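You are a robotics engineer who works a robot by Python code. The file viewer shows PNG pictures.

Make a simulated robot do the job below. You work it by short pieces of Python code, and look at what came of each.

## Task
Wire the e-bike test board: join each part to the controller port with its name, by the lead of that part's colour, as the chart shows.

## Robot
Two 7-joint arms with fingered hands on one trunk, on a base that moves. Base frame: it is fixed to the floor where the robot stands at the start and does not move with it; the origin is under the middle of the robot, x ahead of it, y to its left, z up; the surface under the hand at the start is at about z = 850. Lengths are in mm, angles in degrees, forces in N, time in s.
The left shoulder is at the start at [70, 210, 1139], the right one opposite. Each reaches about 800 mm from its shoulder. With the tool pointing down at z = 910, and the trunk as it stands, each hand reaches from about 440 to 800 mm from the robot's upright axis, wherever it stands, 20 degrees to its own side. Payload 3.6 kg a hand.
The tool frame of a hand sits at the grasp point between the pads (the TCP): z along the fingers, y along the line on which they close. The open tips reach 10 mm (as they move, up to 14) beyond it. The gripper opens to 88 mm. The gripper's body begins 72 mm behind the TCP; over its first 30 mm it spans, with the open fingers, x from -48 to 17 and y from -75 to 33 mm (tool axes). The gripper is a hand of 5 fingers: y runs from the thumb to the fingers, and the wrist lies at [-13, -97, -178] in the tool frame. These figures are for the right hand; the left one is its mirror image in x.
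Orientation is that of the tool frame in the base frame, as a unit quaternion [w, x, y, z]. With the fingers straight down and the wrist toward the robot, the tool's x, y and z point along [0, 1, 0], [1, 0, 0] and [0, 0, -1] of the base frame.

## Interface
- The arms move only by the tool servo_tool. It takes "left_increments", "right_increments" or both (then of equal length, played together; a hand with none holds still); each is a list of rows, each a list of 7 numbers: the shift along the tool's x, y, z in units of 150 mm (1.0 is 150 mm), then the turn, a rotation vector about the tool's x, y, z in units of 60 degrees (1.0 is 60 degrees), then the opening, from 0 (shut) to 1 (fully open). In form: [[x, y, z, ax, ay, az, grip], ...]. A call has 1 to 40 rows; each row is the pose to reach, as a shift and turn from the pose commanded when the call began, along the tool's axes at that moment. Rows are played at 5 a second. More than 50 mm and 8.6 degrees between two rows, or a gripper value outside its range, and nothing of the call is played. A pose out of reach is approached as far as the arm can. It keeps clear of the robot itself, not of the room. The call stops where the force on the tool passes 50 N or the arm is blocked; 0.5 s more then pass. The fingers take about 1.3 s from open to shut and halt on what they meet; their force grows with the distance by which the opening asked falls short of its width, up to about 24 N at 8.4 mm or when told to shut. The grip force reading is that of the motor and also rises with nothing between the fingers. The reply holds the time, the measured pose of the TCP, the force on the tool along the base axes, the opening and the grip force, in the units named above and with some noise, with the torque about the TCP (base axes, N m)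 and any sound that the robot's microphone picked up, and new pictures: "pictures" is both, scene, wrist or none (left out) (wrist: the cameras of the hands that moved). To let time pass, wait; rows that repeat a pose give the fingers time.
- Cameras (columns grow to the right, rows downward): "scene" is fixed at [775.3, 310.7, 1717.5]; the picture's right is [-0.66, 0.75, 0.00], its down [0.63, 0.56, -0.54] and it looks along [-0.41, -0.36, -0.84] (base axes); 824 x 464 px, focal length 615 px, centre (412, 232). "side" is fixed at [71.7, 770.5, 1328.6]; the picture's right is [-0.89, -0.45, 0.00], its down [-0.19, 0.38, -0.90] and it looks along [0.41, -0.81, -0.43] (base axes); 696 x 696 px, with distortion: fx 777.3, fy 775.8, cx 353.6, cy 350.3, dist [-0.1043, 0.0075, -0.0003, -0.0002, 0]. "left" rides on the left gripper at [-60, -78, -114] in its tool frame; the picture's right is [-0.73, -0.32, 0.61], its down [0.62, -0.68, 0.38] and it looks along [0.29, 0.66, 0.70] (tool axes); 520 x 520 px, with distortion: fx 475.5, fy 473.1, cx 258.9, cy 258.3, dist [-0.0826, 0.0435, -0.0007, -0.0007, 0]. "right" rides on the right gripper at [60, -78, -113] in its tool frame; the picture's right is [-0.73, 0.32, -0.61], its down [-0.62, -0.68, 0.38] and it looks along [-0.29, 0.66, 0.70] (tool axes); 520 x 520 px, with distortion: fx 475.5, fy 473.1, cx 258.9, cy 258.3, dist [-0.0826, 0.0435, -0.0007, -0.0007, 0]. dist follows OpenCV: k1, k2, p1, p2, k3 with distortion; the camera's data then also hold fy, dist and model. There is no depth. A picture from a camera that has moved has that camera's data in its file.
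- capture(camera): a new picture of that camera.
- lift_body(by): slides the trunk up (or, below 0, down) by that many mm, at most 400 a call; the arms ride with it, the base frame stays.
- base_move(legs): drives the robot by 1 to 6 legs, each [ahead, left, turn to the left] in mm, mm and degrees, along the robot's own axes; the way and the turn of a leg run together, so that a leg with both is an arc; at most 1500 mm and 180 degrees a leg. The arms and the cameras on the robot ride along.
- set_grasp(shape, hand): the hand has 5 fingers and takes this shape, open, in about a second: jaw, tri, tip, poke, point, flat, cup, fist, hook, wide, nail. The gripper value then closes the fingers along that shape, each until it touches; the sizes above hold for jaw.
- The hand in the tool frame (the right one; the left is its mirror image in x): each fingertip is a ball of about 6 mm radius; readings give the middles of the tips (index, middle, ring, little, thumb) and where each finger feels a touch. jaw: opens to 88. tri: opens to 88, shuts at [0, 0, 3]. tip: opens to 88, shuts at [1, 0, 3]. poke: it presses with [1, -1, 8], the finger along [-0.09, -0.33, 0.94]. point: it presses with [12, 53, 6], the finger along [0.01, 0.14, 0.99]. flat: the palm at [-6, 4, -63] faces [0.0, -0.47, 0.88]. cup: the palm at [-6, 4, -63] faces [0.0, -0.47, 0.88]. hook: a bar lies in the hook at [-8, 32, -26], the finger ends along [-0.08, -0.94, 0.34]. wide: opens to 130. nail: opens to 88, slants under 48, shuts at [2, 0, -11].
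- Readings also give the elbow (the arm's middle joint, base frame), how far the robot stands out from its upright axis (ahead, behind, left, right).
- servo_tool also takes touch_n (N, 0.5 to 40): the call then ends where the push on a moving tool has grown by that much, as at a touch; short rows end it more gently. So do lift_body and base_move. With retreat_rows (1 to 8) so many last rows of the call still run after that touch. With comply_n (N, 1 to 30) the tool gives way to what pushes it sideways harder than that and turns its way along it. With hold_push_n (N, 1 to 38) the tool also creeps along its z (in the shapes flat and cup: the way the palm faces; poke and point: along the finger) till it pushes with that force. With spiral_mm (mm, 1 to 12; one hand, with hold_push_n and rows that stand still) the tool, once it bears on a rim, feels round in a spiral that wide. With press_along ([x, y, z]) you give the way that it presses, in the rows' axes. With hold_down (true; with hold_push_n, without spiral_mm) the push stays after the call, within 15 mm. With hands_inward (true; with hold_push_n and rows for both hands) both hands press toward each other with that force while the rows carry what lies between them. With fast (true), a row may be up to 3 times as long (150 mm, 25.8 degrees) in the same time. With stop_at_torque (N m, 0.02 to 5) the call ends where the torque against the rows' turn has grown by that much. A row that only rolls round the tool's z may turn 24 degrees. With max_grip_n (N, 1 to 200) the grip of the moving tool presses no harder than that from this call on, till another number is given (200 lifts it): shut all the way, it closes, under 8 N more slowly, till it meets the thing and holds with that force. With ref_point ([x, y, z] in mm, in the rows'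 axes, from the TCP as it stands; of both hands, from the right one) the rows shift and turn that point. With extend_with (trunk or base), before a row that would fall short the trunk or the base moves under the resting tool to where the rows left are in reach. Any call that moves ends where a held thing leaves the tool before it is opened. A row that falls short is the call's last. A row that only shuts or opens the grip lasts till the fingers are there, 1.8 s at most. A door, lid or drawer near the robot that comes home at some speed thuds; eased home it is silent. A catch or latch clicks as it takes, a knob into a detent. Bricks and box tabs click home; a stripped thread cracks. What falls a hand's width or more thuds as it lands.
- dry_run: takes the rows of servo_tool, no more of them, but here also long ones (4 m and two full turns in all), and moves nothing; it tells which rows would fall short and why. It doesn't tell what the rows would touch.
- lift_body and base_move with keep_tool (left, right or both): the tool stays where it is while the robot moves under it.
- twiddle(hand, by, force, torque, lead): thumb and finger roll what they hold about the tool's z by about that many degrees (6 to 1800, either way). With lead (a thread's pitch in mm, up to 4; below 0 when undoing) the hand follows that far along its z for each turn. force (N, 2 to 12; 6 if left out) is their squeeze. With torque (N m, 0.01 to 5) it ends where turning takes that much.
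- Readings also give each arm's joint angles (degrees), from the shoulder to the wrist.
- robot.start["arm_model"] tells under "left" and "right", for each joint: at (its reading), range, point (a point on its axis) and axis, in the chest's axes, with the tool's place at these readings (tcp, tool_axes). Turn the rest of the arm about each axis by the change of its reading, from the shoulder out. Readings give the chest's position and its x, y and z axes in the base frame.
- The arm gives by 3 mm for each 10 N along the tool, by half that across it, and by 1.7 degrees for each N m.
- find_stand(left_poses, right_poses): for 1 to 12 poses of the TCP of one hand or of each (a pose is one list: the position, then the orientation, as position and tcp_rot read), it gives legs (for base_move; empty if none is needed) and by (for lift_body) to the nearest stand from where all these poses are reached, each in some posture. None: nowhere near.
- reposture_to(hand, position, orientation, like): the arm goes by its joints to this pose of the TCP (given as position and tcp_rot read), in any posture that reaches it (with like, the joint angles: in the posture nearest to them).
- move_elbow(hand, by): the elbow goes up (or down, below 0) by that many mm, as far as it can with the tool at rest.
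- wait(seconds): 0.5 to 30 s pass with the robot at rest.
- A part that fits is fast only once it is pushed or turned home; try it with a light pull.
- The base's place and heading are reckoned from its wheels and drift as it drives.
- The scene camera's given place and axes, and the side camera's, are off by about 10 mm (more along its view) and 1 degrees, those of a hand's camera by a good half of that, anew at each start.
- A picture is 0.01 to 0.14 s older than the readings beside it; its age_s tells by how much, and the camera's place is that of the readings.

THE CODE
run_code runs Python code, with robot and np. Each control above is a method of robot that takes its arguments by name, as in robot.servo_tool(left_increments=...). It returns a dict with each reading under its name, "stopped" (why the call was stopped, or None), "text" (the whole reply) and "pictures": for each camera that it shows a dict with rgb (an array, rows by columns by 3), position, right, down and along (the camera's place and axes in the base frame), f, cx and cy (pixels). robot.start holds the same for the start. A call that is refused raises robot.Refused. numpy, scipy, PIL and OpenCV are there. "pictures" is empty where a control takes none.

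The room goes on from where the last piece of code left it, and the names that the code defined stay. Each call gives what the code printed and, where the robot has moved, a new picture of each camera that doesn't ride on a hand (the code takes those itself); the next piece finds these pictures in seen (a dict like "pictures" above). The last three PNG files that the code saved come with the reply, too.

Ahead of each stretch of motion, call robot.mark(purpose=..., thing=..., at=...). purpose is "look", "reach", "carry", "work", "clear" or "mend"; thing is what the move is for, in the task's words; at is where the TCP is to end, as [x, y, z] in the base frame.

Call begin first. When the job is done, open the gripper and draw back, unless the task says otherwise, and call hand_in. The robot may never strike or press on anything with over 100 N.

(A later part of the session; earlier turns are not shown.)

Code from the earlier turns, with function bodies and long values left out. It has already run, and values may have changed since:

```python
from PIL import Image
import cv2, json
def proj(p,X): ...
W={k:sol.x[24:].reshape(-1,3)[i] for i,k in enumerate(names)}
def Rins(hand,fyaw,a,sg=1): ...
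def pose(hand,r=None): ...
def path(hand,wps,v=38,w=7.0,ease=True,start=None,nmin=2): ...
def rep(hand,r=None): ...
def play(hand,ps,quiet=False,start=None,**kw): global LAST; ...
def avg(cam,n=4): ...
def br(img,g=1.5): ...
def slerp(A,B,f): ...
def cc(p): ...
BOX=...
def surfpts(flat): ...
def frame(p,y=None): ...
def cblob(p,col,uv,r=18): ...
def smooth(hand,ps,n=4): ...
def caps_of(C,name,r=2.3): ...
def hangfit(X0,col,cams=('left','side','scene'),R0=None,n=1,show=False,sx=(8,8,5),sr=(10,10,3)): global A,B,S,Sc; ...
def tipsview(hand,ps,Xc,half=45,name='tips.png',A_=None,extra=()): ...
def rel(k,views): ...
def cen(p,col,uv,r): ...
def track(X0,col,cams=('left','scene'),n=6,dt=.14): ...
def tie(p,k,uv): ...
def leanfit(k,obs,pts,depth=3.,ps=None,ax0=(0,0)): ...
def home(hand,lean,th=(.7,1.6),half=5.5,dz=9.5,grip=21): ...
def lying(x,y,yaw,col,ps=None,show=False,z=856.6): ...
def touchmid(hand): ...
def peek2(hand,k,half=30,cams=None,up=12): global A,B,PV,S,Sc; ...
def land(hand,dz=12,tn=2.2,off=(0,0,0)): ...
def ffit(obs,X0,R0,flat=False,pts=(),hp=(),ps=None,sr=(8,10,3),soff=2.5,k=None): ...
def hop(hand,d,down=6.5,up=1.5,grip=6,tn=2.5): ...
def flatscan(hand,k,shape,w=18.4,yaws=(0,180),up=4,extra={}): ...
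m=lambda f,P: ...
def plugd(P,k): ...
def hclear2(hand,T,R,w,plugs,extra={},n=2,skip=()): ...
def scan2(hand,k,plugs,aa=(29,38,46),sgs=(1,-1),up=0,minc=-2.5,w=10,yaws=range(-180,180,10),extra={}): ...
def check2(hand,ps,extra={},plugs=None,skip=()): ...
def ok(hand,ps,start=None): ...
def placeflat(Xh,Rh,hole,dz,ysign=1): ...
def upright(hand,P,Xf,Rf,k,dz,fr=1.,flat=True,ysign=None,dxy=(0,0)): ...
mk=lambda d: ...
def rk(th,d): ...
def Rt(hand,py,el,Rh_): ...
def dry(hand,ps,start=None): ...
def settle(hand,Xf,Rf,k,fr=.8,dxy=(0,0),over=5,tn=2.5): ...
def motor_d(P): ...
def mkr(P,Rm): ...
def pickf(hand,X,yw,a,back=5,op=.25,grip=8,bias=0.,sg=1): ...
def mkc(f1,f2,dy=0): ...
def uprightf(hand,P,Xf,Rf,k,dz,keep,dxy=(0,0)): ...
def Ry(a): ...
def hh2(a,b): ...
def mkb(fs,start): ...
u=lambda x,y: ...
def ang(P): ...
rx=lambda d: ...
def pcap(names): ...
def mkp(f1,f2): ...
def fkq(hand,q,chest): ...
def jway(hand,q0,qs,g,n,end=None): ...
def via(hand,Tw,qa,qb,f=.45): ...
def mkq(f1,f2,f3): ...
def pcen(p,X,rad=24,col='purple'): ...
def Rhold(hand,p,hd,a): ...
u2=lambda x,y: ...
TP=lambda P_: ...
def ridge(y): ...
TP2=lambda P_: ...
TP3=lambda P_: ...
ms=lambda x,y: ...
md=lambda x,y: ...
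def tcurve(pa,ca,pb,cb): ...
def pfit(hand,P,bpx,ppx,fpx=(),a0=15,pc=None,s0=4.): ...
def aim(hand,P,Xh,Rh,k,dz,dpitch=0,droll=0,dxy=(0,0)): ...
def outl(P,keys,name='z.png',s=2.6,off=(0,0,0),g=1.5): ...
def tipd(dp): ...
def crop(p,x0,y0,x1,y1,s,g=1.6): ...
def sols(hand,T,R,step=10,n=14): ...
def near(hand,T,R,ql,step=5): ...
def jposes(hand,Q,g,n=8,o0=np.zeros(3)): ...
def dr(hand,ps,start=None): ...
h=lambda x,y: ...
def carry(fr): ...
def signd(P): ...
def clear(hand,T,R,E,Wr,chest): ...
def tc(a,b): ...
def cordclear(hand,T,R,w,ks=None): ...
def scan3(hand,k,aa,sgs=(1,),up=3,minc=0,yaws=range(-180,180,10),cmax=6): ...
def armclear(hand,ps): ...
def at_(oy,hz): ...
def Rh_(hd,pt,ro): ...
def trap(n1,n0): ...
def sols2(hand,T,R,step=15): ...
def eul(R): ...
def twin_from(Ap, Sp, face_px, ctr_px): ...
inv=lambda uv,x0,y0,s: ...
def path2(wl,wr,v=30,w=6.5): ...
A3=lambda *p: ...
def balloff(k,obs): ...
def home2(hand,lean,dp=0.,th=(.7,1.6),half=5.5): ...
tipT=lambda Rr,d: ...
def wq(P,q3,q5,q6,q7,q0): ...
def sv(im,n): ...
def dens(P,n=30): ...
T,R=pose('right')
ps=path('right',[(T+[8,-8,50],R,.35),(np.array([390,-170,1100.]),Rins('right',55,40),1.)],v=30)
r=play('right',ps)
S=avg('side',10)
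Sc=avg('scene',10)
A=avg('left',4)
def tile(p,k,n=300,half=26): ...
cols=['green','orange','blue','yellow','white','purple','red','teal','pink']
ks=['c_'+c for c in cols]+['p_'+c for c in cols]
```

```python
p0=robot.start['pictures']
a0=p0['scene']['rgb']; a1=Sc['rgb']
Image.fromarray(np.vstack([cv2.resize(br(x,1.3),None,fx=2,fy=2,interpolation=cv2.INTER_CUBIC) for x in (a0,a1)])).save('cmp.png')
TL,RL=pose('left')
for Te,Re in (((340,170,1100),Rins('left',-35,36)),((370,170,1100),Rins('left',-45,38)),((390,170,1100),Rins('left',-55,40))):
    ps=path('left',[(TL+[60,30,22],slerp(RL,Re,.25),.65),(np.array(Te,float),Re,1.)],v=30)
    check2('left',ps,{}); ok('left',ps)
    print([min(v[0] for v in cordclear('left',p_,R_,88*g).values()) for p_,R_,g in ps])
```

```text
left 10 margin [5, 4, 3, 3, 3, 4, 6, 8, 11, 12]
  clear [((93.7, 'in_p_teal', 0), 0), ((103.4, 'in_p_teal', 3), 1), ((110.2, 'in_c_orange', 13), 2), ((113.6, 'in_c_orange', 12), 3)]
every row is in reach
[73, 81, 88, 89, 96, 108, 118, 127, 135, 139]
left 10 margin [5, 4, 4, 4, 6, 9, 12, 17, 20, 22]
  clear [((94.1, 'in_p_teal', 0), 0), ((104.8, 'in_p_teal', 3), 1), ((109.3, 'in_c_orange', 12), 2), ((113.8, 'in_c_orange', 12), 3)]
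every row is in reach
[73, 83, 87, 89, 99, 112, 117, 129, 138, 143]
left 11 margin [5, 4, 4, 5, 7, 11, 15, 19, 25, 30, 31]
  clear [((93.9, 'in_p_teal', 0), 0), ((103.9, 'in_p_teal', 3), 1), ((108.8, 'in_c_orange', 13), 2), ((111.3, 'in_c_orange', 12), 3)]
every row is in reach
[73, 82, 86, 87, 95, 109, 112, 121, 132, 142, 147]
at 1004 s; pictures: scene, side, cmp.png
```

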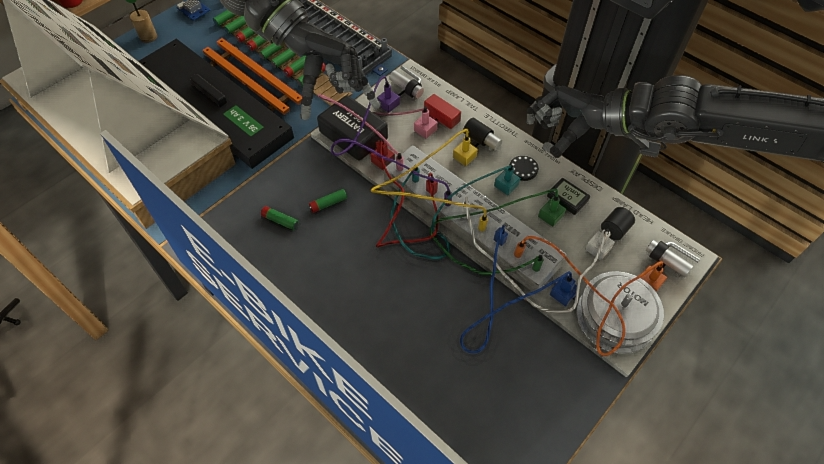

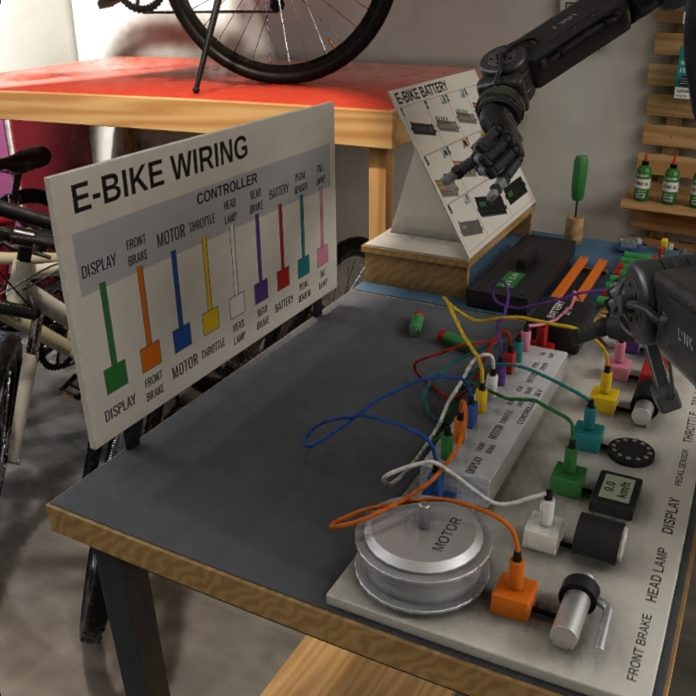

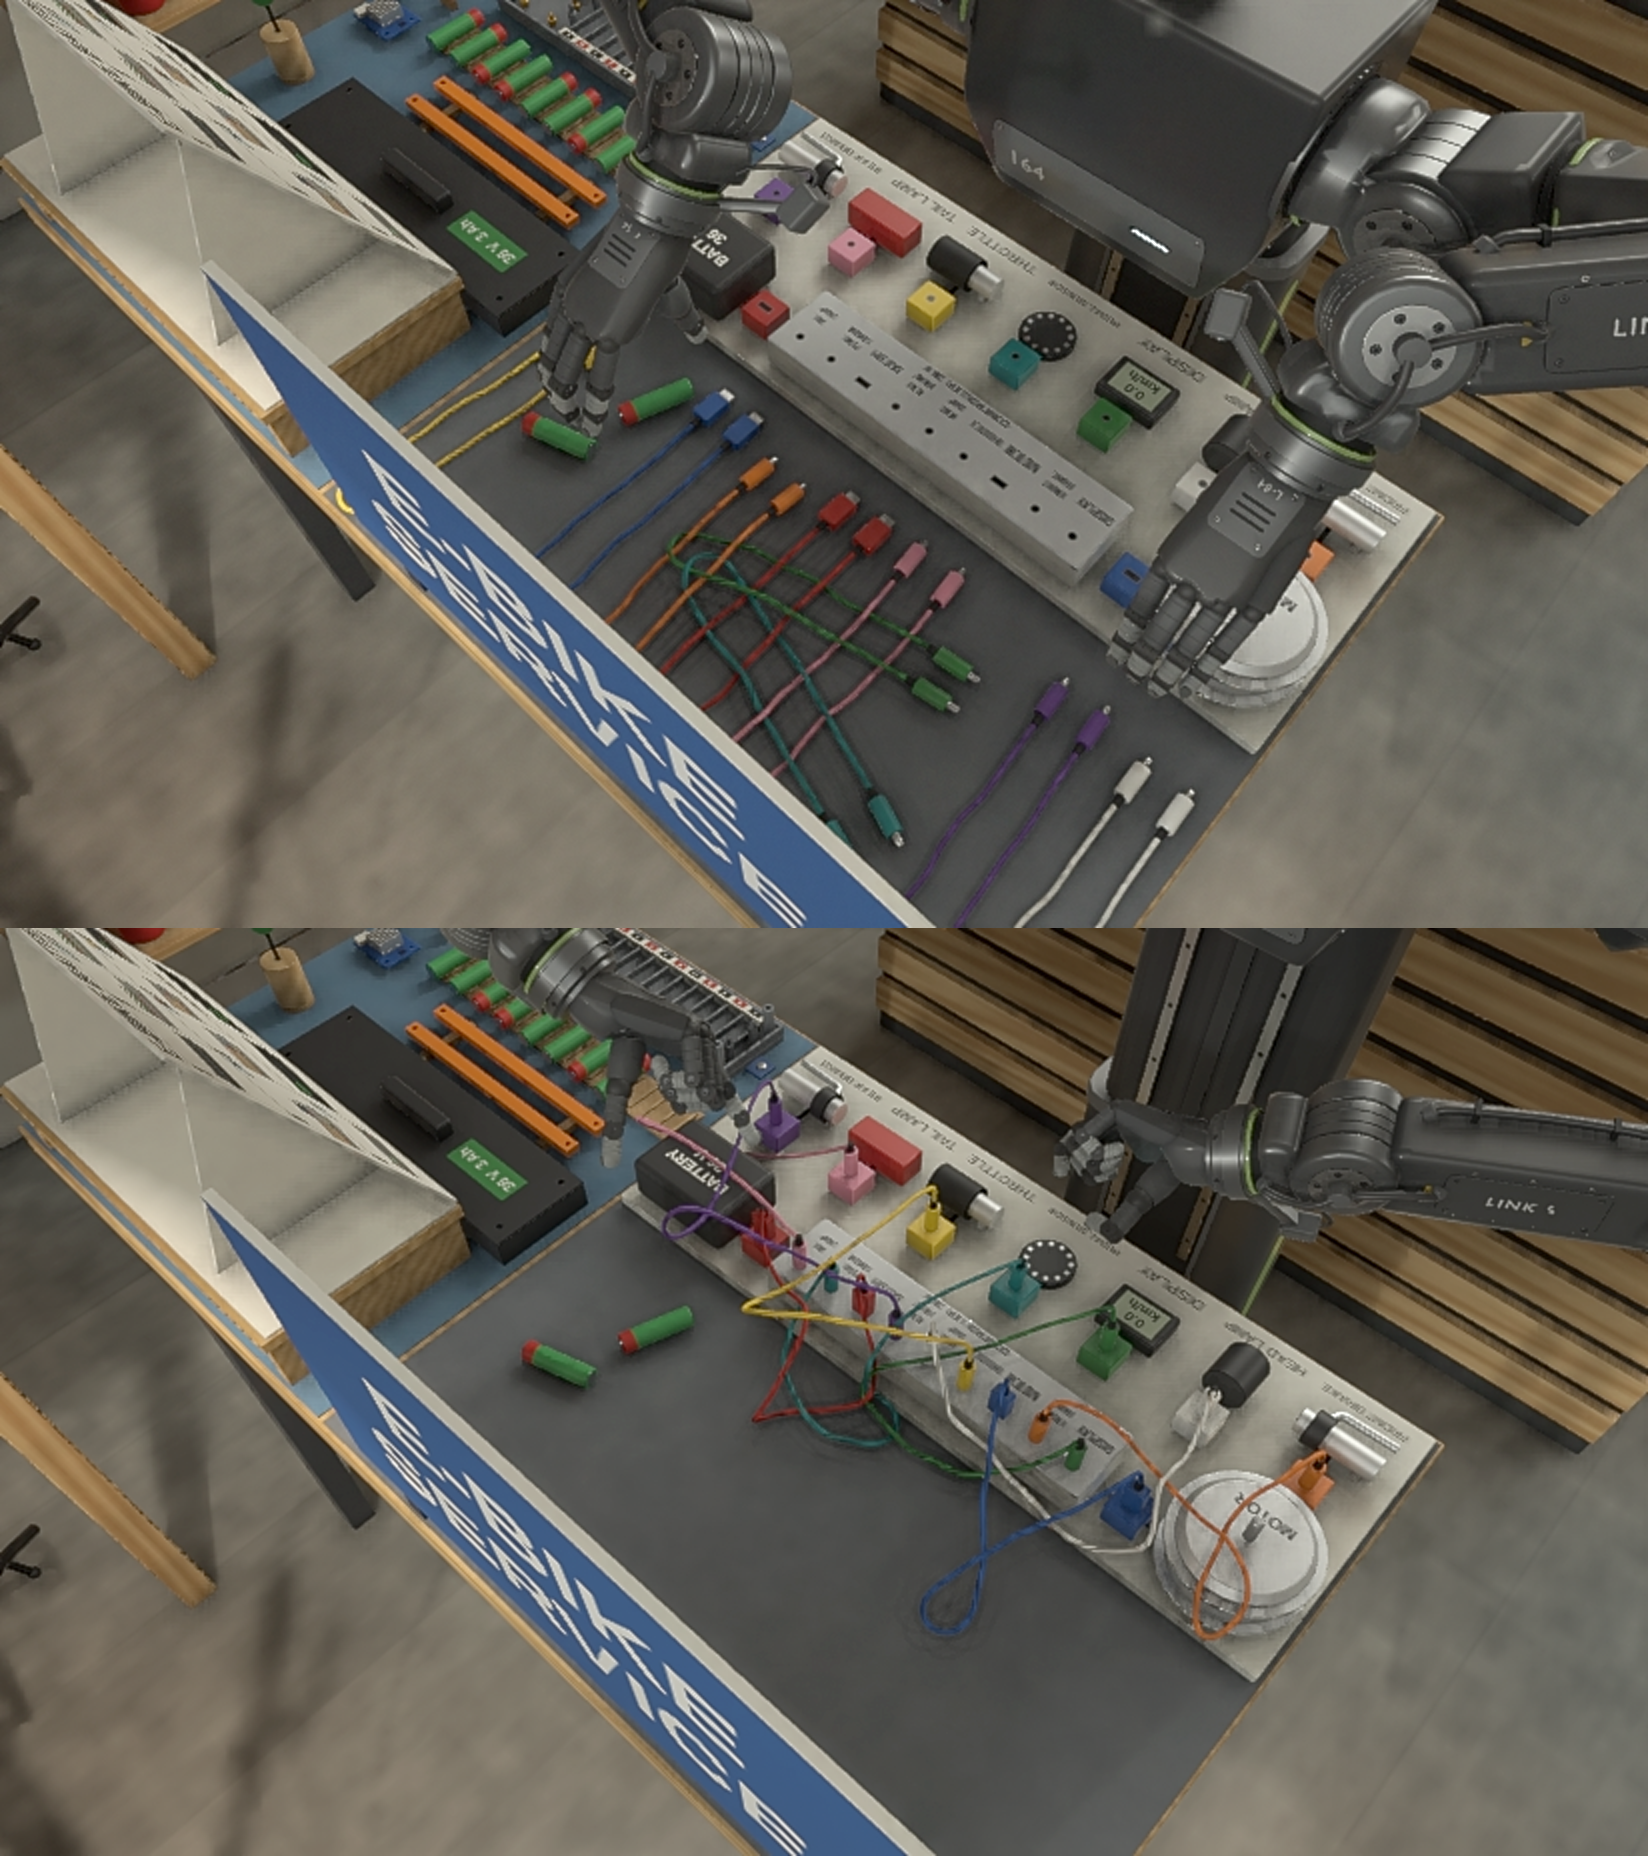

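```python
TL,RL=pose('left'); Re=Rins('left',-45,38)
ps=path('left',[(TL+[60,30,22],slerp(RL,Re,.25),.65),(np.array([370,170,1100.]),Re,1.)],v=30)
robot.mark(purpose='clear',thing='the wired test board',at=[370,170,1100])
r=play('left',ps); print([l for l in r['text'].split('\n') if 'heard' in l]); rep('right')
S=avg('side',8); Sc=avg('scene',6)
t=[tile(S,k) for k in ks]; Image.fromarray(np.vstack([np.hstack(t[i:i+6]) for i in (0,6,12)])).save('vs.png')
```

```text
t 1006.4 left pos [371.8, 169.0, 1099.3] F [-0.5, -0.2, -0.3] M [0.02, -0.02, 0.02] w 87.8 gf 0.0 q [42.0, 79.3, -70.7, 122.4, 133.8, -40.5, -149.8] chest 1379.5 stopped None
   > left joints allow a turn about the tool's z of: [100.0, -30.0]
[]
t 1006.4 right pos [390.2, -170.5, 1100.9] F [0.4, -0.1, 0.2] M [-0.01, -0.01, 0.02] w 81.9 gf 0.1 q [92.4, 70.3, -123.4, 112.9, -28.6, 46.4, 14.5] chest 1379.5 stopped None
   > left joints allow a turn about the tool's z of: [100.0, -30.0]
at 1007 s; pictures: scene, side, vs.png
```

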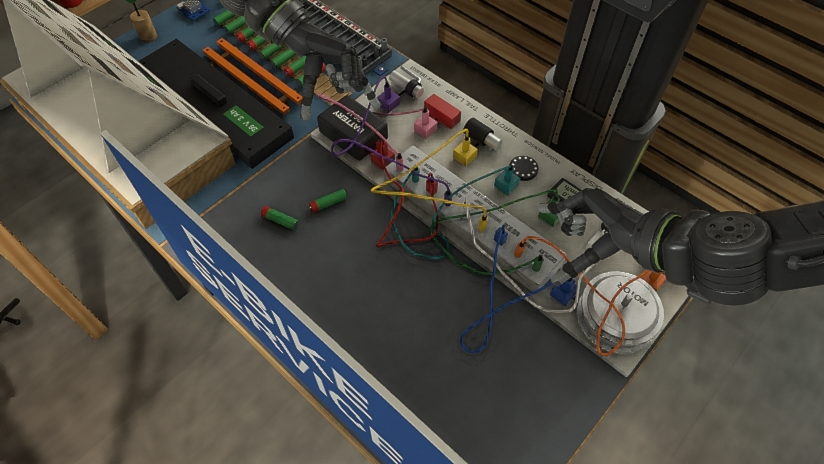

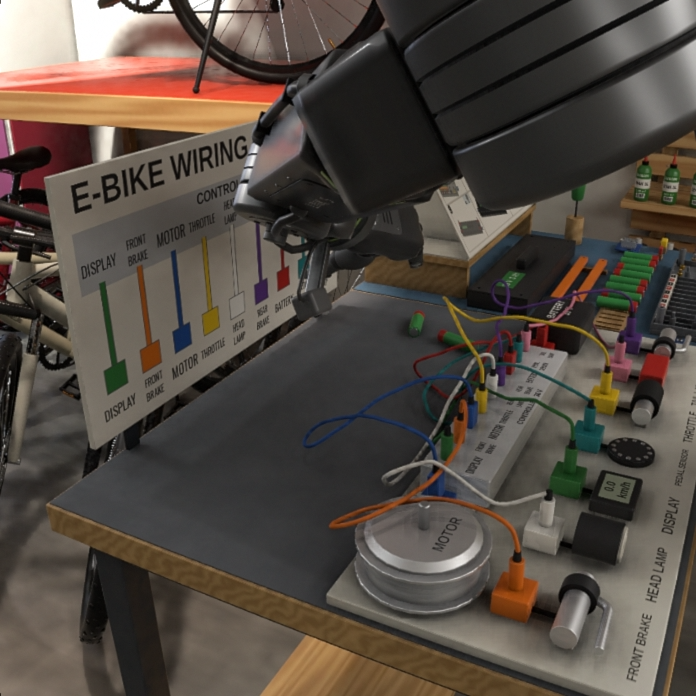

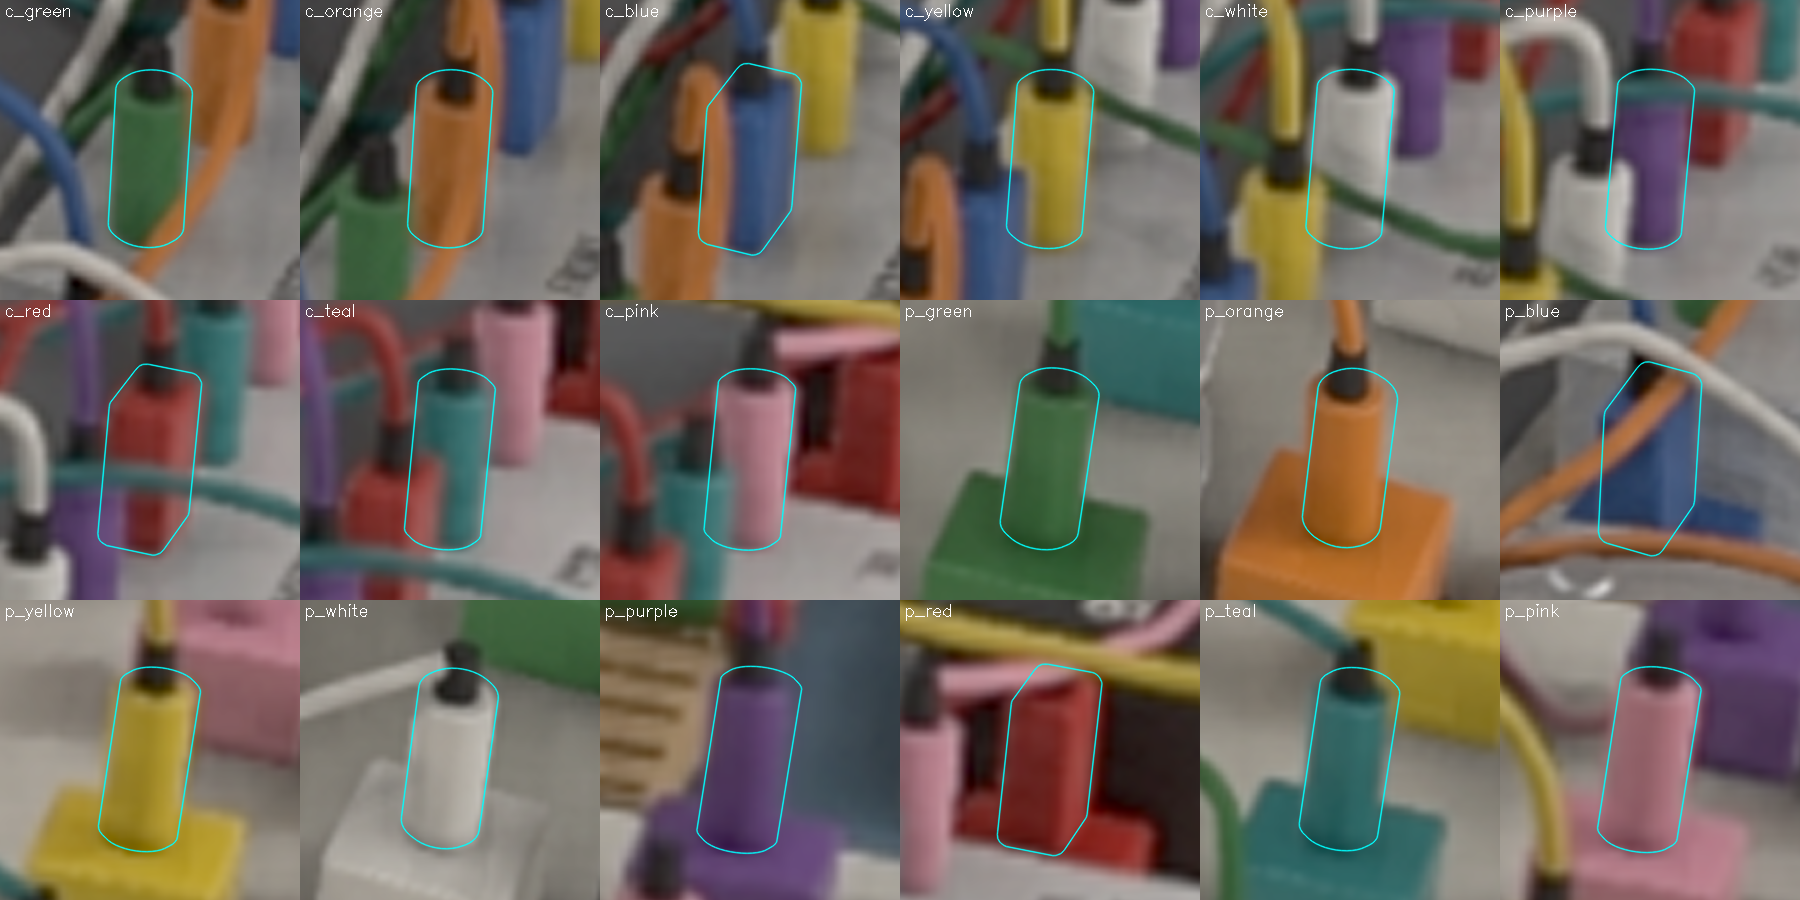

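Request:
hand_in()

```text
Handed in.
```

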